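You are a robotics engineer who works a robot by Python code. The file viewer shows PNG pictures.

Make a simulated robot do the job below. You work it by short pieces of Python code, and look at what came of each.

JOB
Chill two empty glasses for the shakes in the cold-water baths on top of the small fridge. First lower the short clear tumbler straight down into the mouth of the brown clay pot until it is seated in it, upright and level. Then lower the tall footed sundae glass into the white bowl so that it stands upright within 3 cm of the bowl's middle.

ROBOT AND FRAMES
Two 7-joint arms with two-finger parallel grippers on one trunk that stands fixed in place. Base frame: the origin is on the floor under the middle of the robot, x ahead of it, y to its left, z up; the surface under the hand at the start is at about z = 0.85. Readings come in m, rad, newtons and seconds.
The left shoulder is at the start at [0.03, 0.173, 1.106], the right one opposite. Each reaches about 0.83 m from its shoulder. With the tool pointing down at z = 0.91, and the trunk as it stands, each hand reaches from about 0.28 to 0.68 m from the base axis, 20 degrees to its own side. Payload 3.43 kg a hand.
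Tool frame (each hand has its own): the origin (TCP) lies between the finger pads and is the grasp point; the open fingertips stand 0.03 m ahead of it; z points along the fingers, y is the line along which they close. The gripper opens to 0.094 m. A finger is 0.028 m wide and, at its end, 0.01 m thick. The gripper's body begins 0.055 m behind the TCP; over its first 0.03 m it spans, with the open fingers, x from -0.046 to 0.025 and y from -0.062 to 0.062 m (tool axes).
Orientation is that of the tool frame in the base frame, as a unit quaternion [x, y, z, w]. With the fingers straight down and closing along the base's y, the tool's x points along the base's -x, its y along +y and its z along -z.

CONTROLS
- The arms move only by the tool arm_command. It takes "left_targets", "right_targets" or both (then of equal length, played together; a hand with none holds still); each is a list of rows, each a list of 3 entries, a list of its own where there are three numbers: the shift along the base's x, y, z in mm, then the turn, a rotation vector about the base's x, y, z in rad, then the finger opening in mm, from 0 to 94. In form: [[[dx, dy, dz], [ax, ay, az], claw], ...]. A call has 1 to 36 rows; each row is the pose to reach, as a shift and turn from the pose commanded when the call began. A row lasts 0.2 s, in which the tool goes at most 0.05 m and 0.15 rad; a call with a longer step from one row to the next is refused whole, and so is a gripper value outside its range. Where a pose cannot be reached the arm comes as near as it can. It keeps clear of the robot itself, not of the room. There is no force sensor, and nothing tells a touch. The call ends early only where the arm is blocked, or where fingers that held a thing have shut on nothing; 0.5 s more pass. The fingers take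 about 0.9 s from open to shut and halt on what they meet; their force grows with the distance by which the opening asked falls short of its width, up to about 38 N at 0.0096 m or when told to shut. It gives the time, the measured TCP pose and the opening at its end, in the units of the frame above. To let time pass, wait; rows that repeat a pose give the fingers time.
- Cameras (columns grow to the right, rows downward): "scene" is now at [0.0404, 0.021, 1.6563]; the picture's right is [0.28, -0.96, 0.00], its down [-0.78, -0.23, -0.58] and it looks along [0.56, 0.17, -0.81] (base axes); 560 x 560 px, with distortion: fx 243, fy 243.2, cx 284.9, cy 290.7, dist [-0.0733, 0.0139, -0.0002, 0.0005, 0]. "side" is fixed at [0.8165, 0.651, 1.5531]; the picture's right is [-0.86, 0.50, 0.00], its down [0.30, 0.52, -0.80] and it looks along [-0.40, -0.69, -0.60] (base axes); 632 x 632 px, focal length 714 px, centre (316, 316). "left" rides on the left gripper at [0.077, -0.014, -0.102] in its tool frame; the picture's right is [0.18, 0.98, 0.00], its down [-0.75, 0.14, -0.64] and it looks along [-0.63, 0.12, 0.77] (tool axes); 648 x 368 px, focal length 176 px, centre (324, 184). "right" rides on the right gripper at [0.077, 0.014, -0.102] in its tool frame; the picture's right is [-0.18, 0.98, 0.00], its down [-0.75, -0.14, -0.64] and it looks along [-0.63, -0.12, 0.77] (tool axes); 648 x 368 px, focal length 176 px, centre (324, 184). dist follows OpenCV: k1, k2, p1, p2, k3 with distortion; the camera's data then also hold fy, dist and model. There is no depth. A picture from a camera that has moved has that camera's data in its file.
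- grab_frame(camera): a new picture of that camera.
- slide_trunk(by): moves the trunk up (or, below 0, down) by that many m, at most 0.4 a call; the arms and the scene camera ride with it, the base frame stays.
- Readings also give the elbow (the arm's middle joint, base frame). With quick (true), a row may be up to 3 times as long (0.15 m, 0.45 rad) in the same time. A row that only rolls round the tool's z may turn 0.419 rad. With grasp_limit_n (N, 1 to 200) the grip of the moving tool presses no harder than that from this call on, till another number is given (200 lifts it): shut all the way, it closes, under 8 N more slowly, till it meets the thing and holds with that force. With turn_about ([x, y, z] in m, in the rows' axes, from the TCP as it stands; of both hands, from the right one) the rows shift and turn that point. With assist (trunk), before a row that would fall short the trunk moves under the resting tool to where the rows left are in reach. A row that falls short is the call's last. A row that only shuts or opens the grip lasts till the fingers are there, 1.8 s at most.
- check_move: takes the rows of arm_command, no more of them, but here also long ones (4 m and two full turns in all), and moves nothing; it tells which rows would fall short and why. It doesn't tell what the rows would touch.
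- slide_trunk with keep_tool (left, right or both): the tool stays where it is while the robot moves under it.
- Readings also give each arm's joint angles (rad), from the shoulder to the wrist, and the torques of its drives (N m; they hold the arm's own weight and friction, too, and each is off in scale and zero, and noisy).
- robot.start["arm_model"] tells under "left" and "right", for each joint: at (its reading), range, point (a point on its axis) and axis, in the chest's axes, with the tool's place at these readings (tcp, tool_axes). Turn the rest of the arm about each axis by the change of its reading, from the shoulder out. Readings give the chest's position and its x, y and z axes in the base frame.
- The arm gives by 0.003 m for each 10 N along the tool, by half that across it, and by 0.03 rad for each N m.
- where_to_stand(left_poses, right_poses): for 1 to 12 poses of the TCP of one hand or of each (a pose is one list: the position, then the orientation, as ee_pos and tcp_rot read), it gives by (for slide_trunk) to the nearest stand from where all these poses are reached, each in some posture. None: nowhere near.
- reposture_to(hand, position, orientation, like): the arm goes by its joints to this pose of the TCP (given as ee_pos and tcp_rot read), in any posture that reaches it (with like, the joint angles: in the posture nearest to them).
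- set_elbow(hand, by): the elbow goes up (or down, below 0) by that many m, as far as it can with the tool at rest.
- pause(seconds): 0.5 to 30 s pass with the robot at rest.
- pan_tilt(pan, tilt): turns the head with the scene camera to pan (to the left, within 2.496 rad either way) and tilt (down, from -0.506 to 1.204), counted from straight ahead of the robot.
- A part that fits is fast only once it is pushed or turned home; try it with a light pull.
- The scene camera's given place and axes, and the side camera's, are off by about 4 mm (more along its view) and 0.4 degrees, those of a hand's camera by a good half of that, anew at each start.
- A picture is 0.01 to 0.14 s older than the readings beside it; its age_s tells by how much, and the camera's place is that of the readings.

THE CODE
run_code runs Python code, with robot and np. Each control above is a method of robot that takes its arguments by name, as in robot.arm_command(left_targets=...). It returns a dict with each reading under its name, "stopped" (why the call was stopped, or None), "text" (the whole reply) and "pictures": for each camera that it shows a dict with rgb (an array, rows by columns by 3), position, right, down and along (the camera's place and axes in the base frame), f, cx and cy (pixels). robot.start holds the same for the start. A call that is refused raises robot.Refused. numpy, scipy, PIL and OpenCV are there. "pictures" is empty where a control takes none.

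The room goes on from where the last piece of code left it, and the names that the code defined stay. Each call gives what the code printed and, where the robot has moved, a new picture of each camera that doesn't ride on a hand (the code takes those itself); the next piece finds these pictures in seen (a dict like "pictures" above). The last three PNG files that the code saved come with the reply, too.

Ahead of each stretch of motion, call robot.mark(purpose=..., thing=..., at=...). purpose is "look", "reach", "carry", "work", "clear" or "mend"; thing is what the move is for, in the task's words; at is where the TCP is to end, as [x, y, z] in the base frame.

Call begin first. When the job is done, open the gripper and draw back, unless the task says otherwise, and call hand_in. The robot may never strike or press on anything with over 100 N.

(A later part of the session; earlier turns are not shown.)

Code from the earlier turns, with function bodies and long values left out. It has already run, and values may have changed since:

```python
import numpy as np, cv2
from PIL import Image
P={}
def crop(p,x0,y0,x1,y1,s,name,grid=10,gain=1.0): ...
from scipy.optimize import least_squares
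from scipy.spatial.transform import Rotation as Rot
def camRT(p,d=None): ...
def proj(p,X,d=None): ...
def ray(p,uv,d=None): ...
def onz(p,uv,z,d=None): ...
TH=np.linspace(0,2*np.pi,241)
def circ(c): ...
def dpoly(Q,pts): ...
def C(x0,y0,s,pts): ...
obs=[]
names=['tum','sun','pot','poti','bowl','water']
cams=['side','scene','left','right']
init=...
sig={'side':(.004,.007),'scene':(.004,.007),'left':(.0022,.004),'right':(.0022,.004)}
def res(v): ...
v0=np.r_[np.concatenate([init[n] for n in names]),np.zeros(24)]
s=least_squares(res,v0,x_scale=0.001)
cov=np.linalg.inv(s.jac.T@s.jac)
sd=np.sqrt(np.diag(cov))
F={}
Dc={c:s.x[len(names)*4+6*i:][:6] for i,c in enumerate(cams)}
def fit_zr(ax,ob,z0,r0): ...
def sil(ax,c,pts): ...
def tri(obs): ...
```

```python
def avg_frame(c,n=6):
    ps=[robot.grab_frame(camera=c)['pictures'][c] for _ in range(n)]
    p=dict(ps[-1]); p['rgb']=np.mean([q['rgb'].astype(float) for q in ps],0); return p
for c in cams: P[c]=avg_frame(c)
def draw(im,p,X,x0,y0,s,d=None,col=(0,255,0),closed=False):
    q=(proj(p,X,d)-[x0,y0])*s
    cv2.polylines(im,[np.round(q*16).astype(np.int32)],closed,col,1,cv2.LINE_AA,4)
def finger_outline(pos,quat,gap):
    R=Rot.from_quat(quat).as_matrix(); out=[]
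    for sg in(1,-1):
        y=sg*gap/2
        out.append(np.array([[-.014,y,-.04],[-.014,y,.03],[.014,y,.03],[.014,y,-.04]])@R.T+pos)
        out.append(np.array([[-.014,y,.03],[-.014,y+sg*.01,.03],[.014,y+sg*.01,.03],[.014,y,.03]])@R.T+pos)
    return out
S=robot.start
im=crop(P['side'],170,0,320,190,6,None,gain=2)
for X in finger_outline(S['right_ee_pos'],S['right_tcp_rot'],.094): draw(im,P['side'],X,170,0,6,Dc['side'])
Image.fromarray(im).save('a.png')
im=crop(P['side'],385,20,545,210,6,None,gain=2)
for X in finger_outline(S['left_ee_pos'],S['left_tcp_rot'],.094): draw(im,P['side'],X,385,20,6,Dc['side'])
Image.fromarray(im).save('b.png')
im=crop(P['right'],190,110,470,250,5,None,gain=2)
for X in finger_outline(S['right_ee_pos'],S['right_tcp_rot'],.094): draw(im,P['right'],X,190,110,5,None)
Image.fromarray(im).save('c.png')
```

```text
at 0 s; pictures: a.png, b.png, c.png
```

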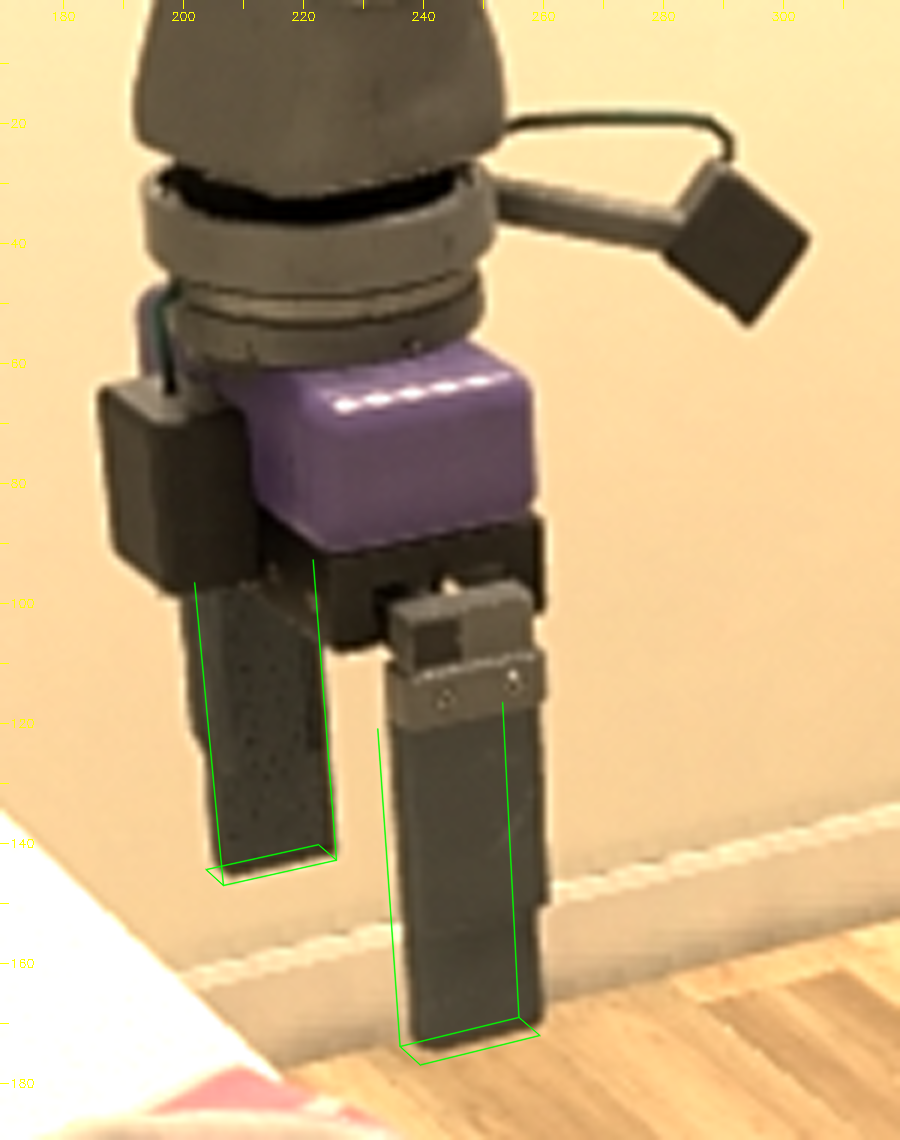

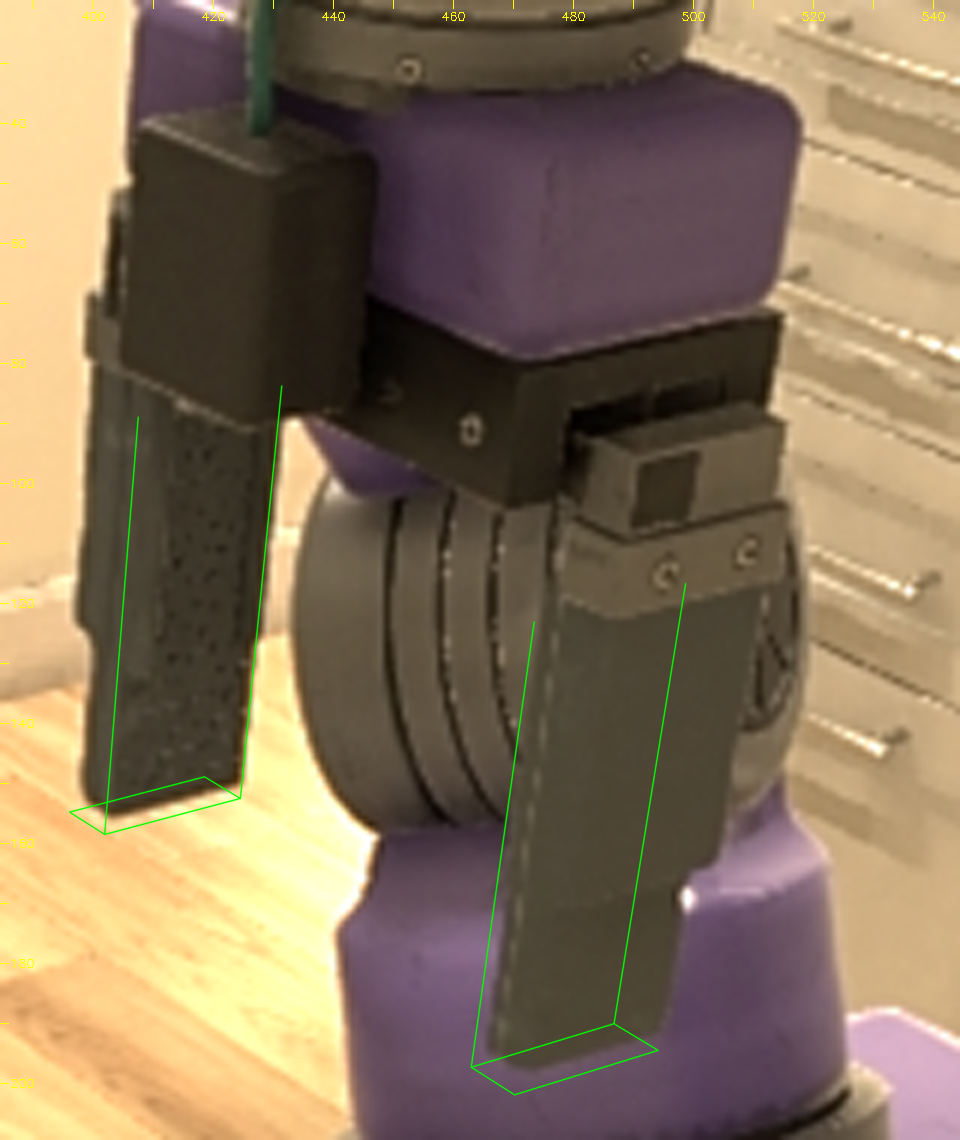

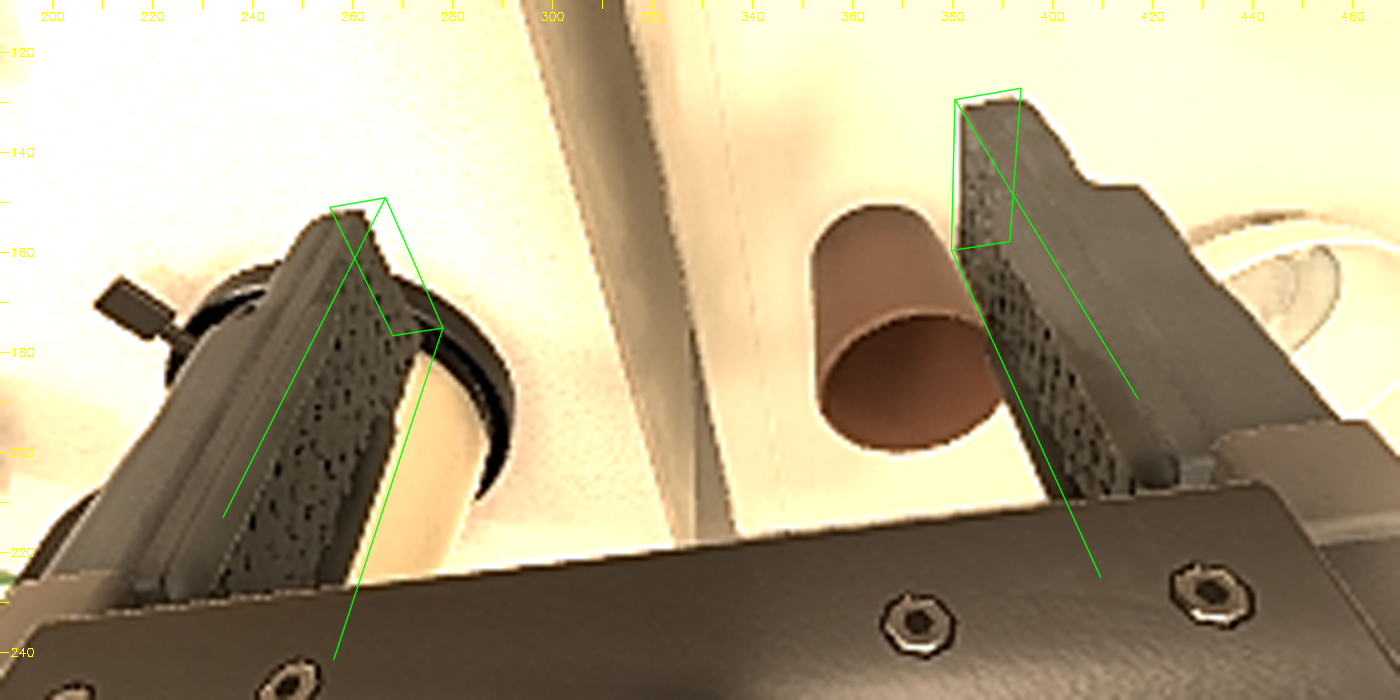

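```python
R0=Rot.from_quat([0,1,0,0])
def ori(tilt,yaw=0): return Rot.from_euler('z',yaw,degrees=True)*Rot.from_euler('y',-tilt,degrees=True)*R0
print(ori(25).as_matrix())
cmd={h:[np.array(S[h+'_ee_pos']),Rot.from_quat(S[h+'_tcp_rot'])] for h in('left','right')}
def row(h,p,R,g): return [list(map(float,(np.array(p)-cmd[h][0])*1000)),list(map(float,(R*cmd[h][1].inv()).as_rotvec())),float(g)]
for t in (18,22,25,28):
    R=ori(t)
    rows=[row('right',p,R,94) for p in [(.443,-.0145,1.01),(.443,-.0145,.964),(.46,-.02,1.085),(.675,-.0845,1.09),(.675,-.0845,1.0)]]
    print(t,robot.check_move(right_targets=rows)['text'])
for t,yw in ((60,0),(70,0),(75,0),(70,-15),(80,0)):
    R=ori(t,yw)
    rows=[row('left',p,R,94) for p in [(.40,.252,1.0),(.49,.252,.96),(.50,.25,1.05),(.727,.1136,1.05),(.727,.1136,.97)]]
    print(t,yw,robot.check_move(left_targets=rows)['text'])
```

```text
[[-0.9063  0.      0.4226]
 [ 0.      1.      0.    ]
 [-0.4226  0.     -0.9063]]
18 every row is in reach
22 every row is in reach
25 every row is in reach
28 every row is in reach
60 0 left hand would fall short: row 1, 2 (row 1: joint 4 at its end (1 is at the shoulder); short by 0.063 m and 0.227 rad; another posture of the arm reaches the last pose; with assist the robot looks for a place from which the rows are in reach)
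70 0 left hand would fall short: row 1, 2, 4, 5 (row 1: joint 4 at its end (1 is at the shoulder); short by 0.087 m and 0.367 rad; another posture of the arm reaches the last pose; with assist the robot looks for a place from which the rows are in reach)
75 0 left hand would fall short: row 1, 2, 3, 4, 5 (row 1: joint 4 at its end (1 is at the shoulder); short by 0.097 m and 0.436 rad; another posture of the arm reaches the last pose; with assist the robot looks for a place from which the rows are in reach)
70 -15 left hand would fall short: row 1 (row 1: joint 4 at its end (1 is at the shoulder); short by 0.073 m and 0.314 rad; another posture of the arm reaches the last pose; with assist the robot looks for a place from which the rows are in reach)
80 0 left hand would fall short: row 1, 2, 3, 4, 5 (row 1: joint 4 at its end (1 is at the shoulder); short by 0.105 m and 0.506 rad; another posture of the arm reaches the last pose; with assist the robot looks for a place from which the rows are in reach)
at 0 s; pictures: scene, side
```

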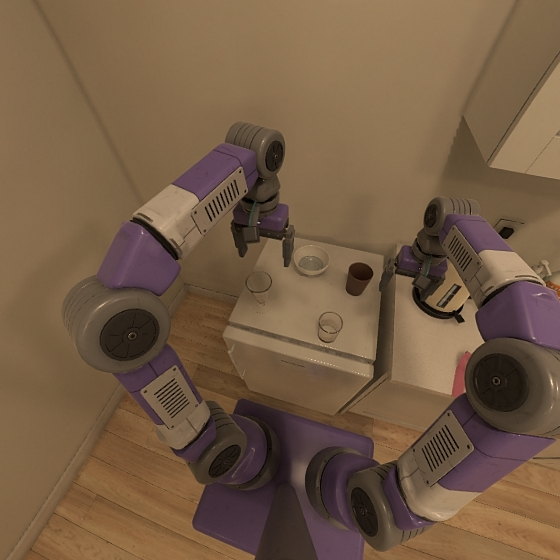

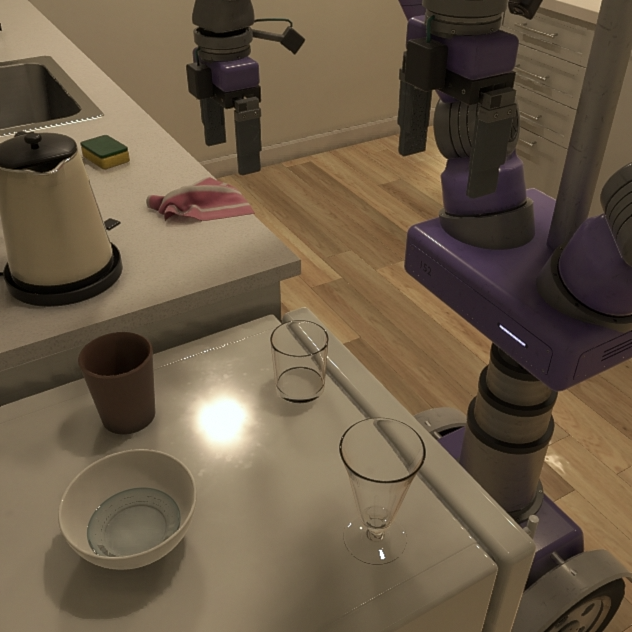

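```python
AM=S['arm_model']
def fk(h,q,chest=np.array(S['chest position'])):
    m=AM[h]; R=np.eye(3); t=np.zeros(3); pts=[]; axs=[]
    for i in range(7):
        p=np.array(m['point'][i]); a=np.array(m['axis'][i]); a=a/np.linalg.norm(a)
        pts.append(R@p+t+chest); axs.append(R@a)
        Ri=Rot.from_rotvec(a*(q[i]-m['at'][i])).as_matrix()
        t=t+R@(p-Ri@p); R=R@Ri
    return R@np.array(m['tcp'])+t+chest, R@np.array(m['tool_axes']).T, np.array(pts), np.array(axs)
for t in (60,70):
  for yw,yw2 in ((-25,-25),(-35,-30),(-45,-30),(-55,-30)):
    R=ori(t,yw); R2=ori(t,yw2); u=np.array([np.cos(np.radians(yw)),np.sin(np.radians(yw)),0]); u2=np.array([np.cos(np.radians(yw2)),np.sin(np.radians(yw2)),0])
    g=np.array([.4994,.2517,.955])-.012*u; b=np.array([.7372,.1136,.965])-.012*u2
    rows=[row('left',g-.085*u+[0,0,.04],R,94),row('left',g,R,94),row('left',g+[0,0,.09],R,94),row('left',b+[0,0,.085],R2,94),row('left',b,R2,94),row('left',b-.11*u2+[0,0,.04],R2,94)]
    print(t,yw,robot.check_move(left_targets=rows)['text'])
print(onz(P['scene'],[(186,288),(100,430),(20,555),(235,300)],0,Dc['scene']))
```

```text
60 -25 every row is in reach
60 -35 every row is in reach
60 -45 every row is in reach
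60 -55 every row is in reach
70 -25 every row is in reach
70 -35 every row is in reach
70 -45 every row is in reach
70 -55 every row is in reach
[[ 0.9645  1.1815  0.    ]
 [-0.1704  1.1625  0.    ]
 [-0.7525  1.17    0.    ]
 [ 0.9716  0.7264  0.    ]]
at 0 s; pictures: scene, side
```

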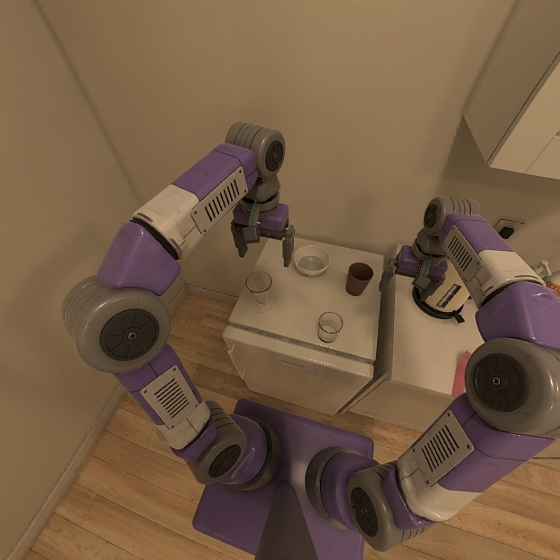

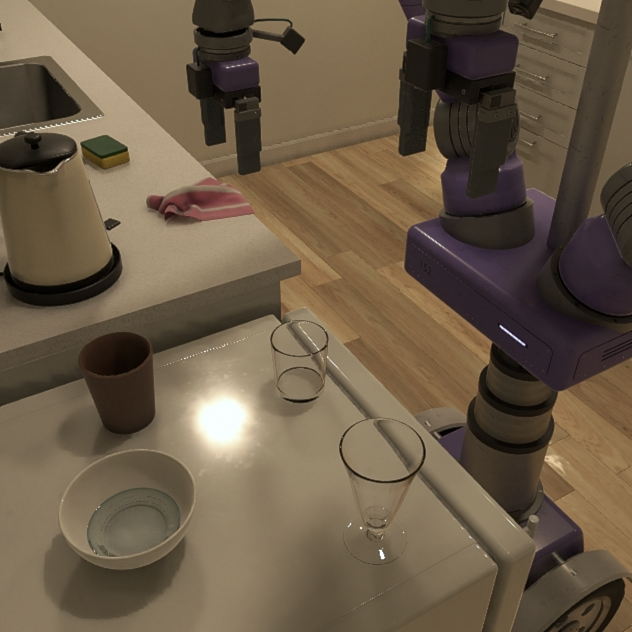

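```python
from scipy.spatial.transform import Slerp
from math import comb
def bez(ctrl,n=200):
    ctrl=np.array(ctrl,float); k=len(ctrl)-1; u=np.linspace(0,1,n)[:,None]
    return sum(comb(k,i)*u**i*(1-u)**(k-i)*ctrl[i] for i in range(k+1))
def plan(h,curve,R1,g,n,rot_span=(0,1),g0=None):
    L=np.r_[0,np.cumsum(np.linalg.norm(np.diff(curve,axis=0),axis=1))]
    sl=Slerp([0,1],Rot.concatenate([cmd[h][1],R1])); out=[]
    for i in range(1,n+1):
        s=0.5-0.5*np.cos(np.pi*i/n)
        p=np.array([np.interp(s*L[-1],L,curve[:,j]) for j in range(3)])
        w=np.clip((s-rot_span[0])/(rot_span[1]-rot_span[0]),0,1)
        out.append((p,sl(w),g if g0 is None else g0+(g-g0)*s))
    return out
LOG=[]
def run(h,poses,check=True,**kw):
    rows=[row(h,*x) for x in poses]
    if check:
        t=robot.check_move(**{h+'_targets':rows})['text']
        if 'every row is in reach' not in t: raise RuntimeError(t)
    r=robot.arm_command(**{h+'_targets':rows},**kw)
    if r['stopped'] is None: cmd[h]=[np.array(poses[-1][0]),poses[-1][1]]
    else: print('STOPPED',r['stopped'],r['text'])
    e=(Rot.from_quat(r[h+'_tcp_rot'])*poses[-1][1].inv()).as_rotvec()
    print('t',r['clock'],'pos',r[h+'_ee_pos'],'err mm',(np.array(r[h+'_ee_pos'])-poses[-1][0])*1000,'rot err',e,'gap',r[h+'_finger_gap'])
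    print(' q',r[h+'_joint angles'],'tau',r[h+'_joint torques'],'chest',r['chest position'],'elbow',r[h+'_elbow'])
    LOG.append(r); return r
RT=ori(22)
pre=np.array([.4435,-.0145,.990])
robot.mark(purpose='reach',thing='short clear tumbler',at=[.4435,-.0145,.962])
r=run('right',plan('right',bez([cmd['right'][0],pre+[0,0,.07],pre]),RT,94,10,rot_span=(0,.9)))
P1={c:avg_frame(c) for c in cams}; S1=r
Image.fromarray(cv2.resize(np.clip(P1['right']['rgb']*1.4,0,255).astype(np.uint8),None,fx=2,fy=2,interpolation=cv2.INTER_CUBIC)).save('a.png')
im=crop(P1['right'],220,40,430,240,5,None,gain=1.5)
for n in ('tum','pot'): draw(im,P1['right'],circ(F[n]),220,40,5,Dc['right'])
Image.fromarray(im).save('b.png')
im=crop(P1['side'],230,230,380,410,6,None,gain=1.6)
for X in finger_outline(r['right_ee_pos'],r['right_tcp_rot'],.094): draw(im,P1['side'],X,230,230,6,Dc['side'])
Image.fromarray(im).save('c.png')
```

```text
t 2.5 pos [0.4439, -0.0151, 0.9899] err mm [ 0.4 -0.6 -0.1] rot err [-0.0008 -0.0002  0.0039] gap 0.0939
 q [-0.836, 0.597, -0.438, 2.066, -0.641, 0.398, 0.997] tau [-3.56, -10.07, 2.02, -3.97, -0.16, -0.29, -0.11] chest [-0.0005, 0.0004, 1.1065] elbow [0.1828, -0.123, 1.3908]
at 2 s; pictures: scene, side, a.png, b.png, c.png
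```

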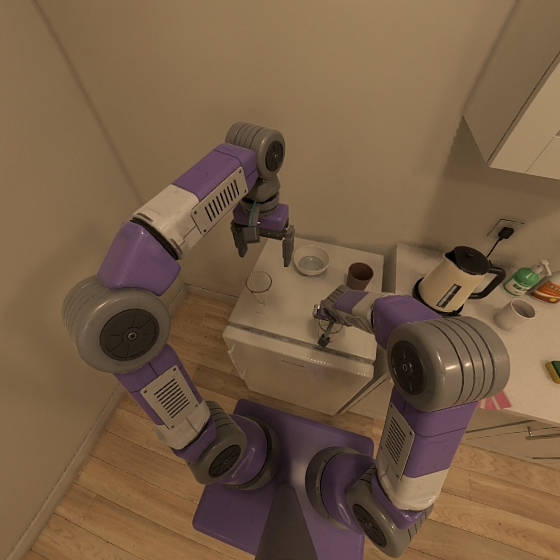

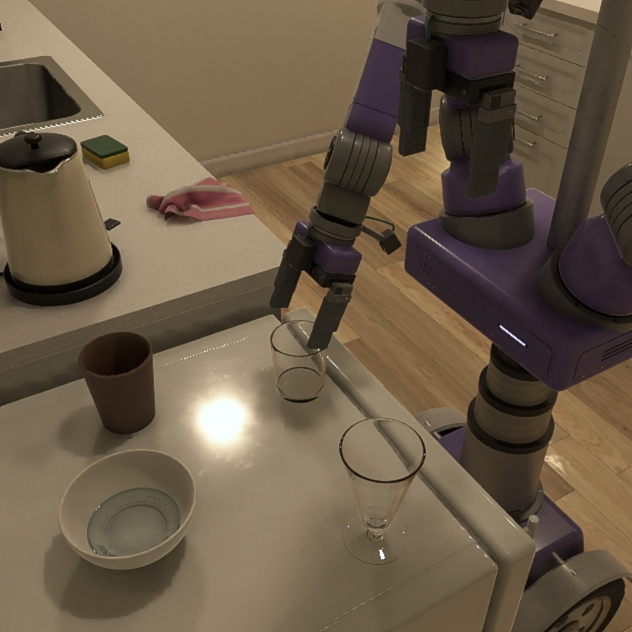

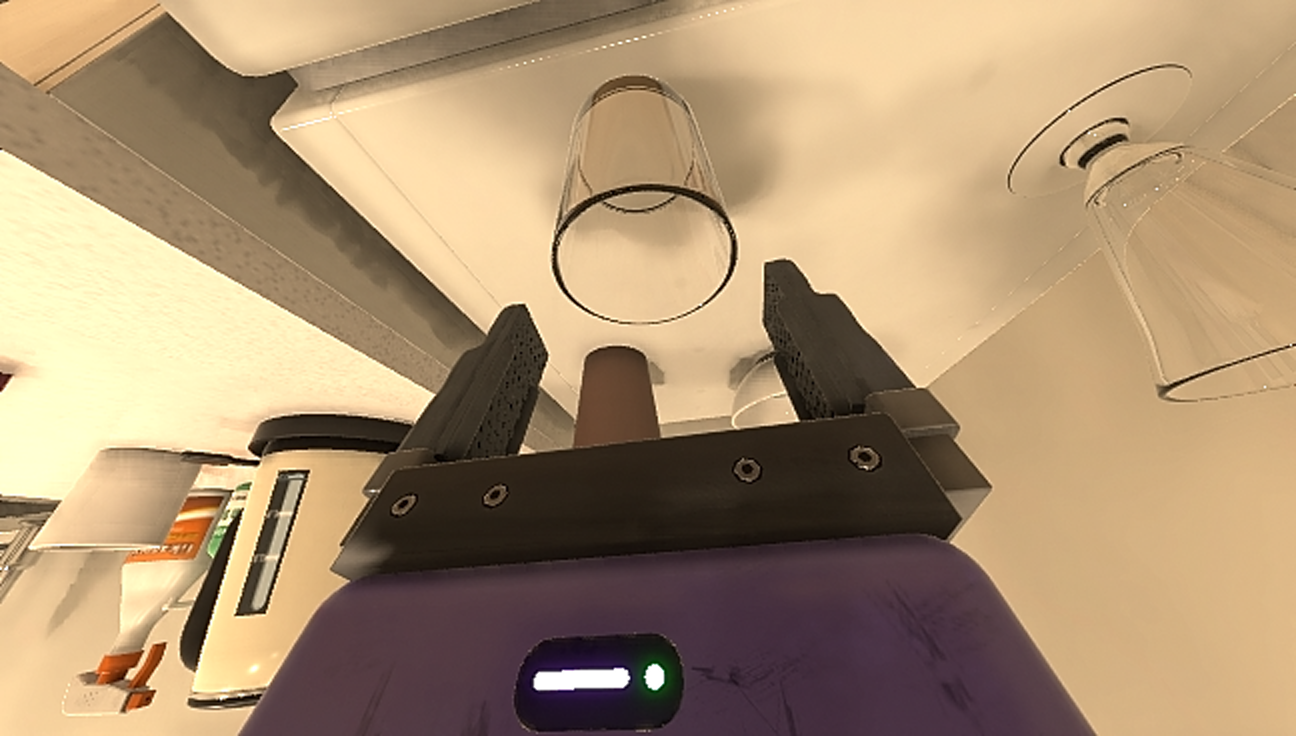

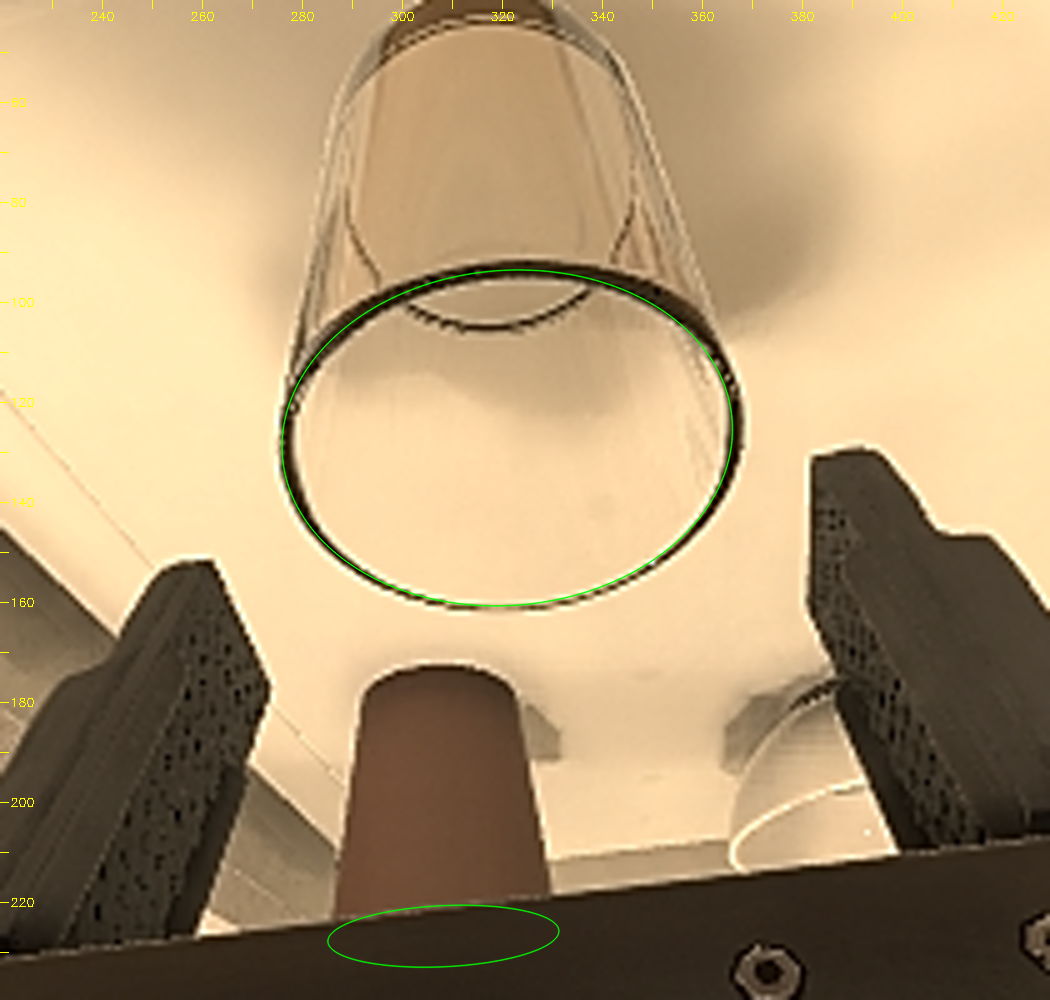

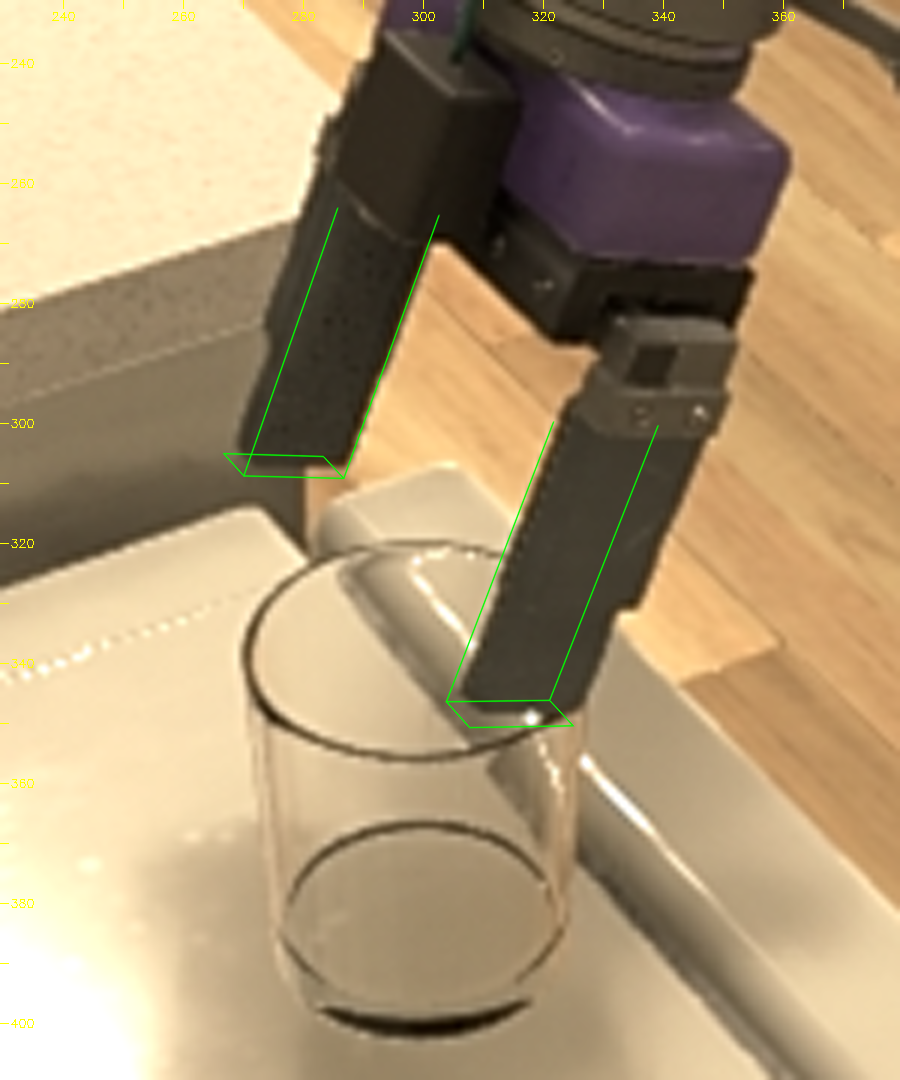

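```python
# circles: name -> (axis name)
CO=[(nm,c,P[c],pts) for nm,c,pts in obs]
CO.append(('tum','right',P1['right'],C(220,40,5,[(285,445),(300,388),(350,325),(430,284),(520,268),(610,279),(690,322),(737,420),(715,505),(652,564),(580,596),(500,607),(410,593),(335,548),(298,497)])))
CO.append(('potb','side',P['side'],C(50,315,6,[(325,665),(370,702),(440,716),(520,700),(590,660),(628,605)])))
CO.append(('potb','scene',P['scene'],C(230,230,6,[(696,355),(715,383),(752,395),(790,382)])))
CO.append(('potb','right',P['right'],C(340,20,6,[(76,845),(110,801),(160,785),(205,800)])))
CO.append(('potb','right',P1['right'],C(220,40,5,[(363,695),(390,672),(440,663),(490,671),(515,692)])))
axn={'tum':0,'sun':1,'pot':2,'poti':2,'potb':2,'bowl':3,'water':3}; cn=list(axn)
# finger corners: (cam, pic, state, hand, sx, sy, uv)
FO=[('side',P['side'],S,'right',-1,-1,C(170,0,6,[(220,877)])),('side',P['side'],S,'right',1,-1,C(170,0,6,[(337,853)])),('side',P['side'],S,'right',-1,1,C(170,0,6,[(409,1040)])),
('side',P['side'],S,'left',-1,-1,C(385,20,6,[(105,819)])),('side',P['side'],S,'left',1,-1,C(385,20,6,[(243,787)])),('side',P['side'],S,'left',-1,1,C(385,20,6,[(487,1052)])),
('side',P1['side'],S1,'right',-1,-1,C(230,230,6,[(248,464)])),('side',P1['side'],S1,'right',1,-1,C(230,230,6,[(346,467)])),('side',P1['side'],S1,'right',-1,1,C(230,230,6,[(459,694)])),
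('right',P1['right'],S1,'right',1,-1,C(220,40,5,[(213,560)])),('right',P1['right'],S1,'right',-1,-1,C(220,40,5,[(273,688)])),('right',P1['right'],S1,'right',1,1,C(220,40,5,[(810,456)])),('right',P1['right'],S1,'right',-1,1,C(220,40,5,[(807,605)])),
('left',P['left'],S,'left',1,-1,C(205,55,6,[(377,437)])),('left',P['left'],S,'left',-1,-1,C(205,55,6,[(380,618)]))]
def unpack(v):
    A=v[:8].reshape(4,2); ZR=v[8:8+2*len(cn)].reshape(-1,2); k=8+2*len(cn)
    return {n:np.r_[A[axn[n]],ZR[i]] for i,n in enumerate(cn)},{c:v[k+6*i:k+6*i+6] for i,c in enumerate(cams)},v[k+24:]
def res2(v):
    G,D,fg=unpack(v); r=[]
    for nm,c,p,pts in CO: r.append(dpoly(proj(p,circ(G[nm]),D[c]),pts)/0.4)
    for c,p,st,h,sx,sy,uv in FO:
        X=Rot.from_quat(st[h+'_tcp_rot']).apply([sx*fg[0],sy*fg[1],fg[2]])+st[h+'_ee_pos']
        r.append((proj(p,X,D[c])-uv).ravel()/0.6)
    for c in cams: r.append(D[c][:3]/sig[c][0]*1.3); r.append(D[c][3:]/sig[c][1]*1.3)
    return np.concatenate(r)
F['potb']=np.r_[F['pot'][:2],.85,.0355]
v0=np.r_[F['tum'][:2],F['sun'][:2],F['pot'][:2],F['bowl'][:2],np.concatenate([F[n][2:] for n in cn]),np.concatenate([Dc[c] for c in cams]),.014,.048,.03]
s=least_squares(res2,v0,x_scale=.001); vb=s.x
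F,Dc,fg=unpack(s.x); sdv=unpack(np.sqrt(np.diag(np.linalg.inv(s.jac.T@s.jac))))
for n in cn: print(n,F[n],sdv[0][n])
print(Dc,fg,sdv[2],np.sqrt(np.mean(s.fun**2)))
print('tum sil',sil(F['tum'],'side',C(240,300,8,[(248,400),(268,570),(288,725),(703,400),(690,560),(677,715)])))
def sil2(ax,p,d,pts):
    t,D=ray(p,pts,d); out=[]
    for dd in D:
        k=np.dot(ax[:2]-t[:2],dd[:2])/np.dot(dd[:2],dd[:2]); X=t+k*dd
        out.append((X[2],np.linalg.norm(X[:2]-ax[:2])))
    return np.array(out)
im=crop(P1['right'],265,25,385,170,7,None,gain=1.3)
for z,rr in ((.851,.0353),(F['tum'][2],.0402)): draw(im,P1['right'],circ([*F['tum'][:2],z,rr]),265,25,7,Dc['right'])
Image.fromarray(im).save('a.png')
im=crop(P['side'],70,320,165,390,10,None,gain=2.6)
for n in ('pot','poti'): draw(im,P['side'],circ(F[n]),70,320,10,Dc['side'])
Image.fromarray(im).save('b.png')
crop(P1['right'],490,20,648,210,5,'c.png',gain=1.4)
```

```text
tum [ 0.4511 -0.0135  0.9422  0.0391] [0.0004 0.0003 0.0008 0.0001]
sun [0.5014 0.2527 1.0021 0.0438] [0.0005 0.0004 0.0008 0.0001]
pot [ 0.6831 -0.0839  0.9603  0.0465] [0.0005 0.0005 0.0008 0.0002]
poti [ 0.6831 -0.0839  0.9623  0.0432] [0.0005 0.0005 0.0009 0.0003]
potb [ 0.6831 -0.0839  0.8498  0.0356] [0.0005 0.0005 0.001  0.0004]
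bowl [0.7389 0.1144 0.9191 0.0731] [0.0007 0.0006 0.0008 0.0002]
water [0.7389 0.1144 0.8769 0.0519] [0.0007 0.0006 0.0009 0.0002]
{'side': array([ 0.0004, -0.0023, -0.0029,  0.0039, -0.0044,  0.0008]), 'scene': array([-0.001 , -0.001 ,  0.0008, -0.0013,  0.0013, -0.0045]), 'left': array([-0.002 ,  0.0033, -0.0005,  0.0022, -0.0004, -0.0029]), 'right': array([-0.    , -0.001 ,  0.0034, -0.0044, -0.0012,  0.0006])} [0.0137 0.0483 0.0286] [0.0002 0.0002 0.0008] 0.7641395897484375
tum sil [[0.9233 0.0395]
 [0.8839 0.0374]
 [0.8463 0.035 ]
 [0.9217 0.0391]
 [0.8847 0.0373]
 [0.8472 0.0354]]
at 2 s; pictures: a.png, b.png, c.png
```

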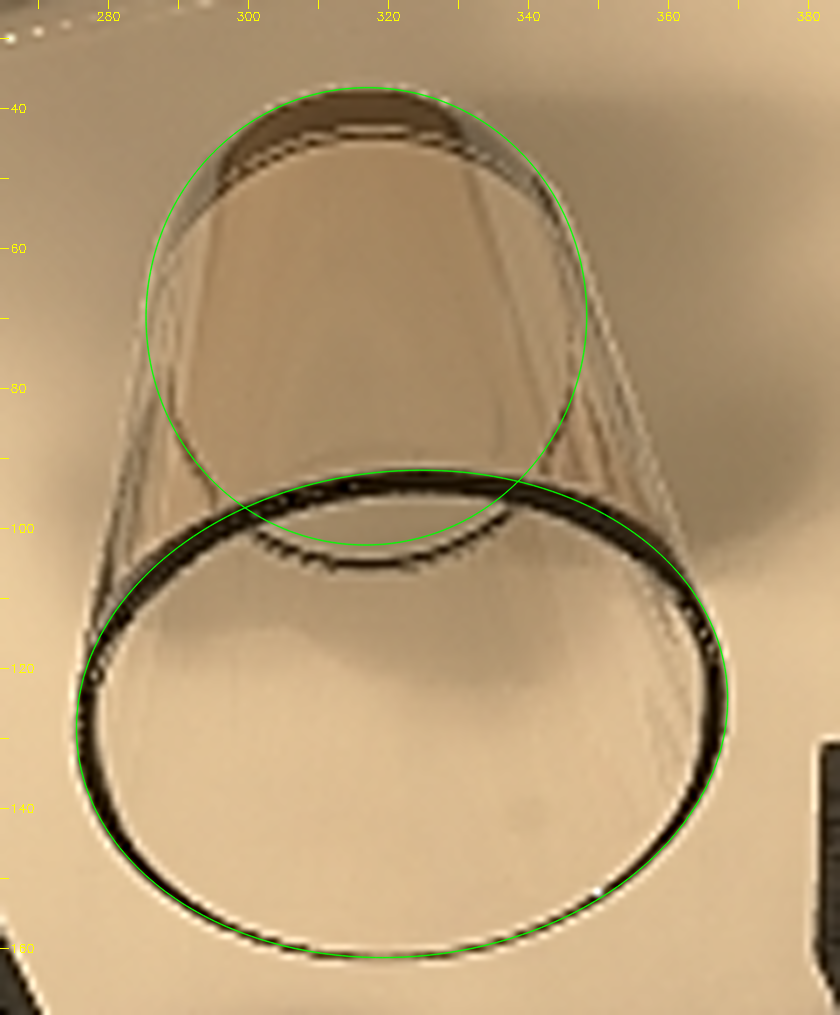

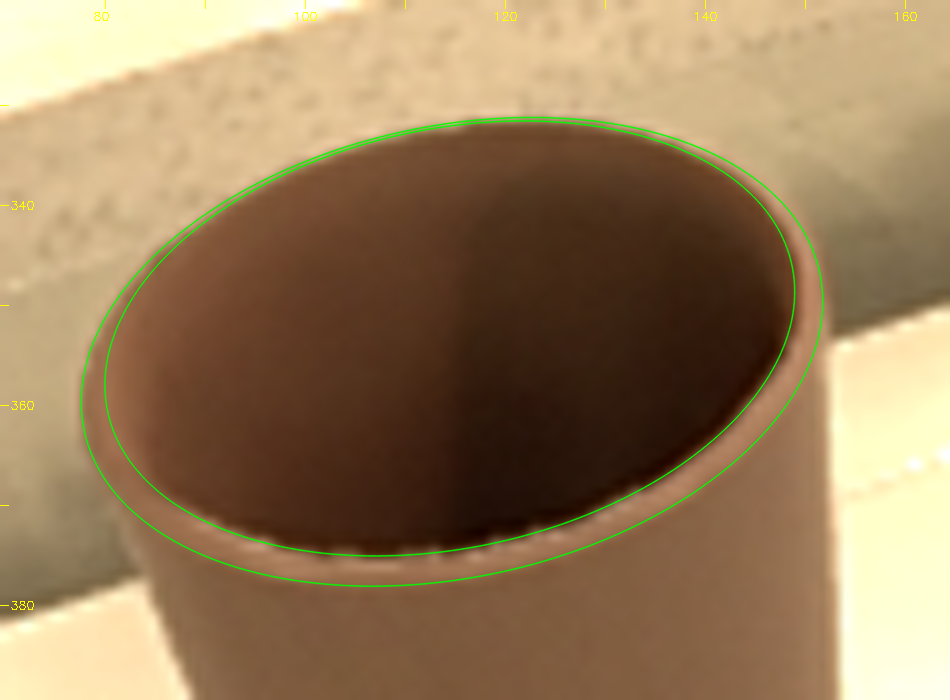

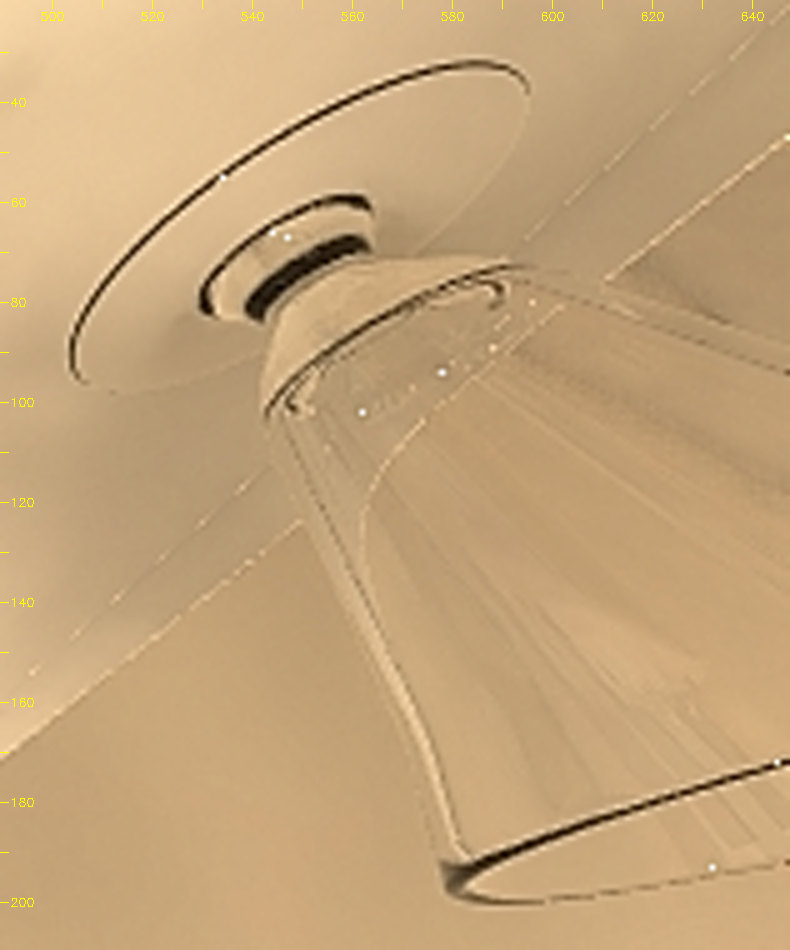

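```python
gp=np.array([.4453,-.0132,.961])
robot.mark(purpose='reach',thing='short clear tumbler',at=gp.tolist())
ps=plan('right',bez([cmd['right'][0],gp]),RT,94,3)+[(gp,RT,0)]
r=run('right',ps,grasp_limit_n=15)
P2={c:avg_frame(c,4) for c in cams}; S2=r
im=crop(P2['right'],220,30,430,240,5,None,gain=1.4)
for z,rr in ((.851,.0353),(F['tum'][2],.0402)): draw(im,P2['right'],circ([*F['tum'][:2],z,rr]),220,30,5,Dc['right'])
Image.fromarray(im).save('a.png')
im=crop(P2['side'],240,270,370,410,7,None,gain=1.6)
for z,rr in ((.851,.0353),(F['tum'][2],.0402)): draw(im,P2['side'],circ([*F['tum'][:2],z,rr]),240,270,7,Dc['side'])
Image.fromarray(im).save('b.png')
```

```text
t 4.7 pos [0.4452, -0.0155, 0.9615] err mm [-0.1 -2.3  0.5] rot err [ 0.0012 -0.0026  0.0043] gap 0.0795
 q [-0.841, 0.679, -0.471, 2.073, -0.658, 0.305, 1.038] tau [-3.99, -10.46, 1.52, -3.49, -0.2, -0.36, -0.08] chest [-0.0006, 0.0004, 1.1065] elbow [0.1954, -0.1012, 1.3768]
at 5 s; pictures: scene, side, a.png, b.png
```

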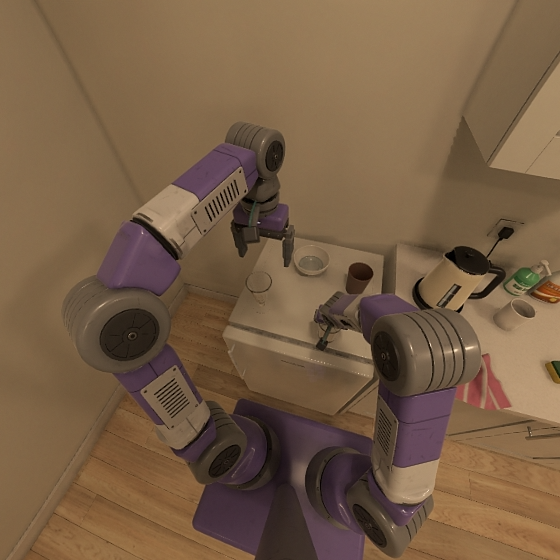

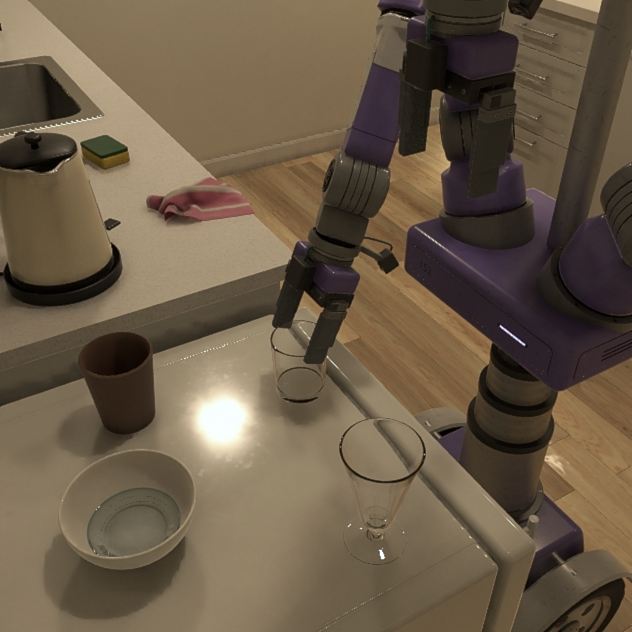

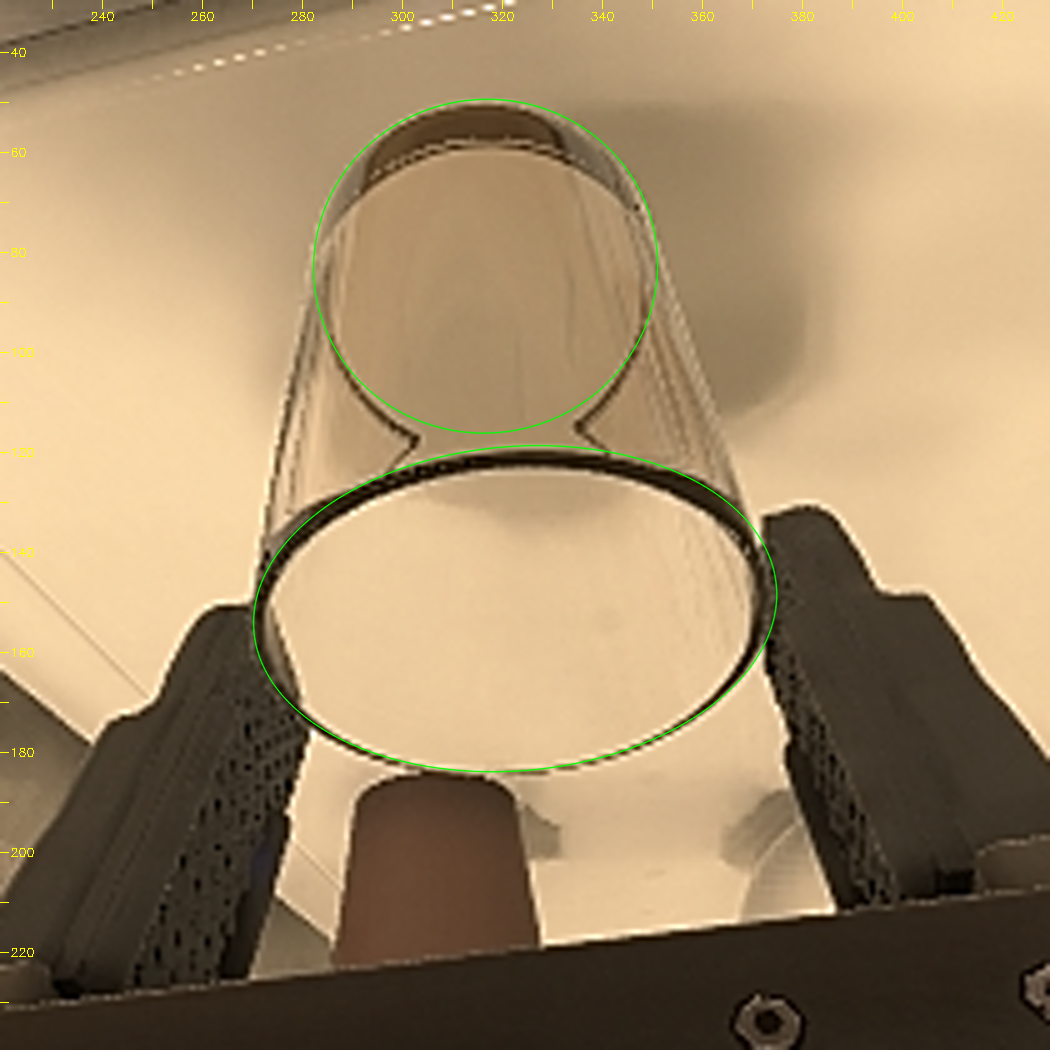

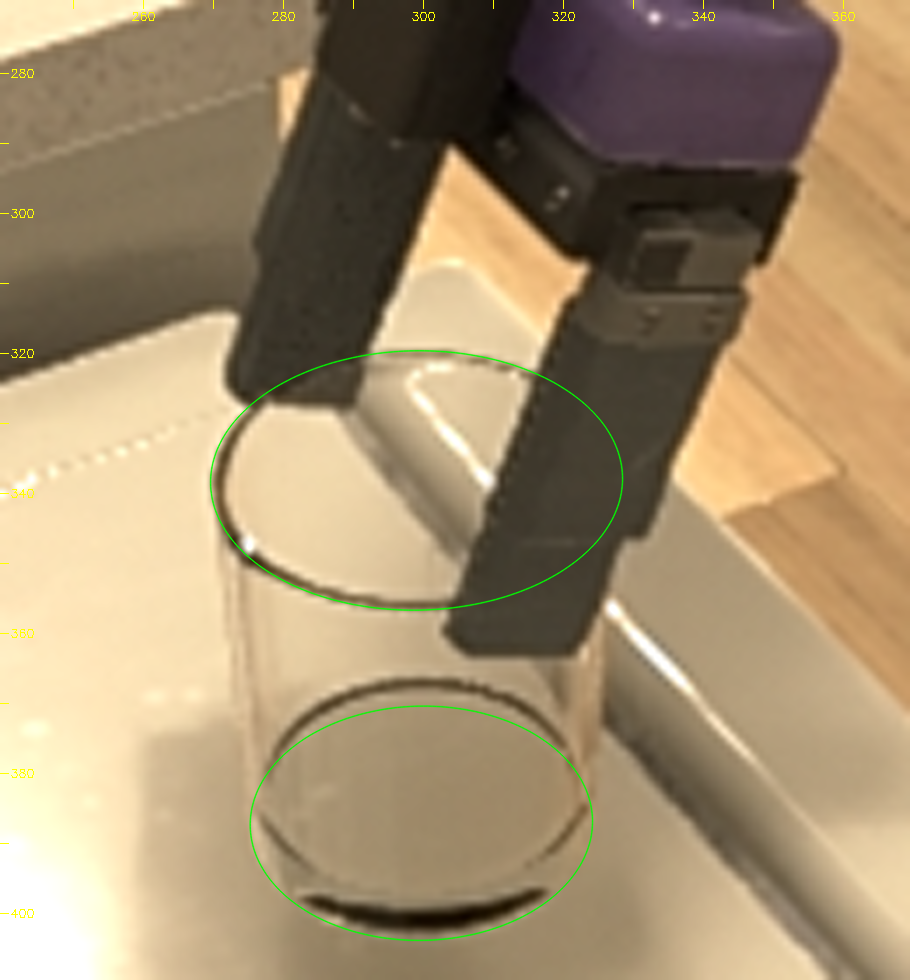

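```python
Rg=Rot.from_quat(S2['right_tcp_rot']); pg=np.array(S2['right_ee_pos'])
off=np.r_[F['tum'][:2],.8505]-pg; off[1]=.0012; print(off)
hov=np.r_[F['pot'][:2]-off[:2],1.086]
cv_=bez([cmd['right'][0],cmd['right'][0]+[0,0,.135],[.53,-.04,1.115],hov])
d=np.linalg.norm(cv_[:,:2]+off[:2]-F['pot'][:2],axis=1); print('min base z near pot',(cv_[d<.11,2]+off[2]).min())
robot.mark(purpose='carry',thing='short clear tumbler',at=[float(hov[0]),float(hov[1]),1.0])
r=run('right',plan('right',cv_,RT,0,14))
P3={c:avg_frame(c,5) for c in cams}; S3=r
def held(st,X,h='right',ref=None):
    Rg_,pg_=ref
    return Rot.from_quat(st[h+'_tcp_rot']).apply(Rg_.inv().apply(X-pg_))+st[h+'_ee_pos']
def show_t(PP,st,c,box,s,name,gain=1.5):
    im=crop(PP[c],*box,s,None,gain=gain)
    for z,rr in ((.851,.0351),(F['tum'][2],.040)): draw(im,PP[c],held(st,circ([*F['tum'][:2],z,rr]),ref=(Rg,pg)),box[0],box[1],s,Dc[c])
    for n in('pot','potb'): draw(im,PP[c],circ(F[n]),box[0],box[1],s,Dc[c],col=(0,200,255))
    Image.fromarray(im).save(name)
show_t(P3,r,'right',(230,10,420,210),5,'a.png')
show_t(P3,r,'side',(40,230,190,445),5,'b.png')
crop(P3['right'],250,10,400,190,6,'c.png',gain=1.9)
```

```text
[ 0.0059  0.0012 -0.111 ]
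min base z near pot 0.9750000000000001
t 7.9 pos [0.6778, -0.0845, 1.0867] err mm [0.5924 0.5523 0.7   ] rot err [0.0012 0.0017 0.0043] gap 0.0795
 q [-0.305, 0.991, -0.173, 0.763, -0.295, 1.094, 0.258] tau [-7.24, -18.6, 2.08, -5.76, -0.28, -0.83, -0.02] chest [-0.0004, 0.0004, 1.1065] elbow [0.3087, -0.1471, 1.2729]
at 8 s; pictures: scene, side, a.png, b.png, c.png
```

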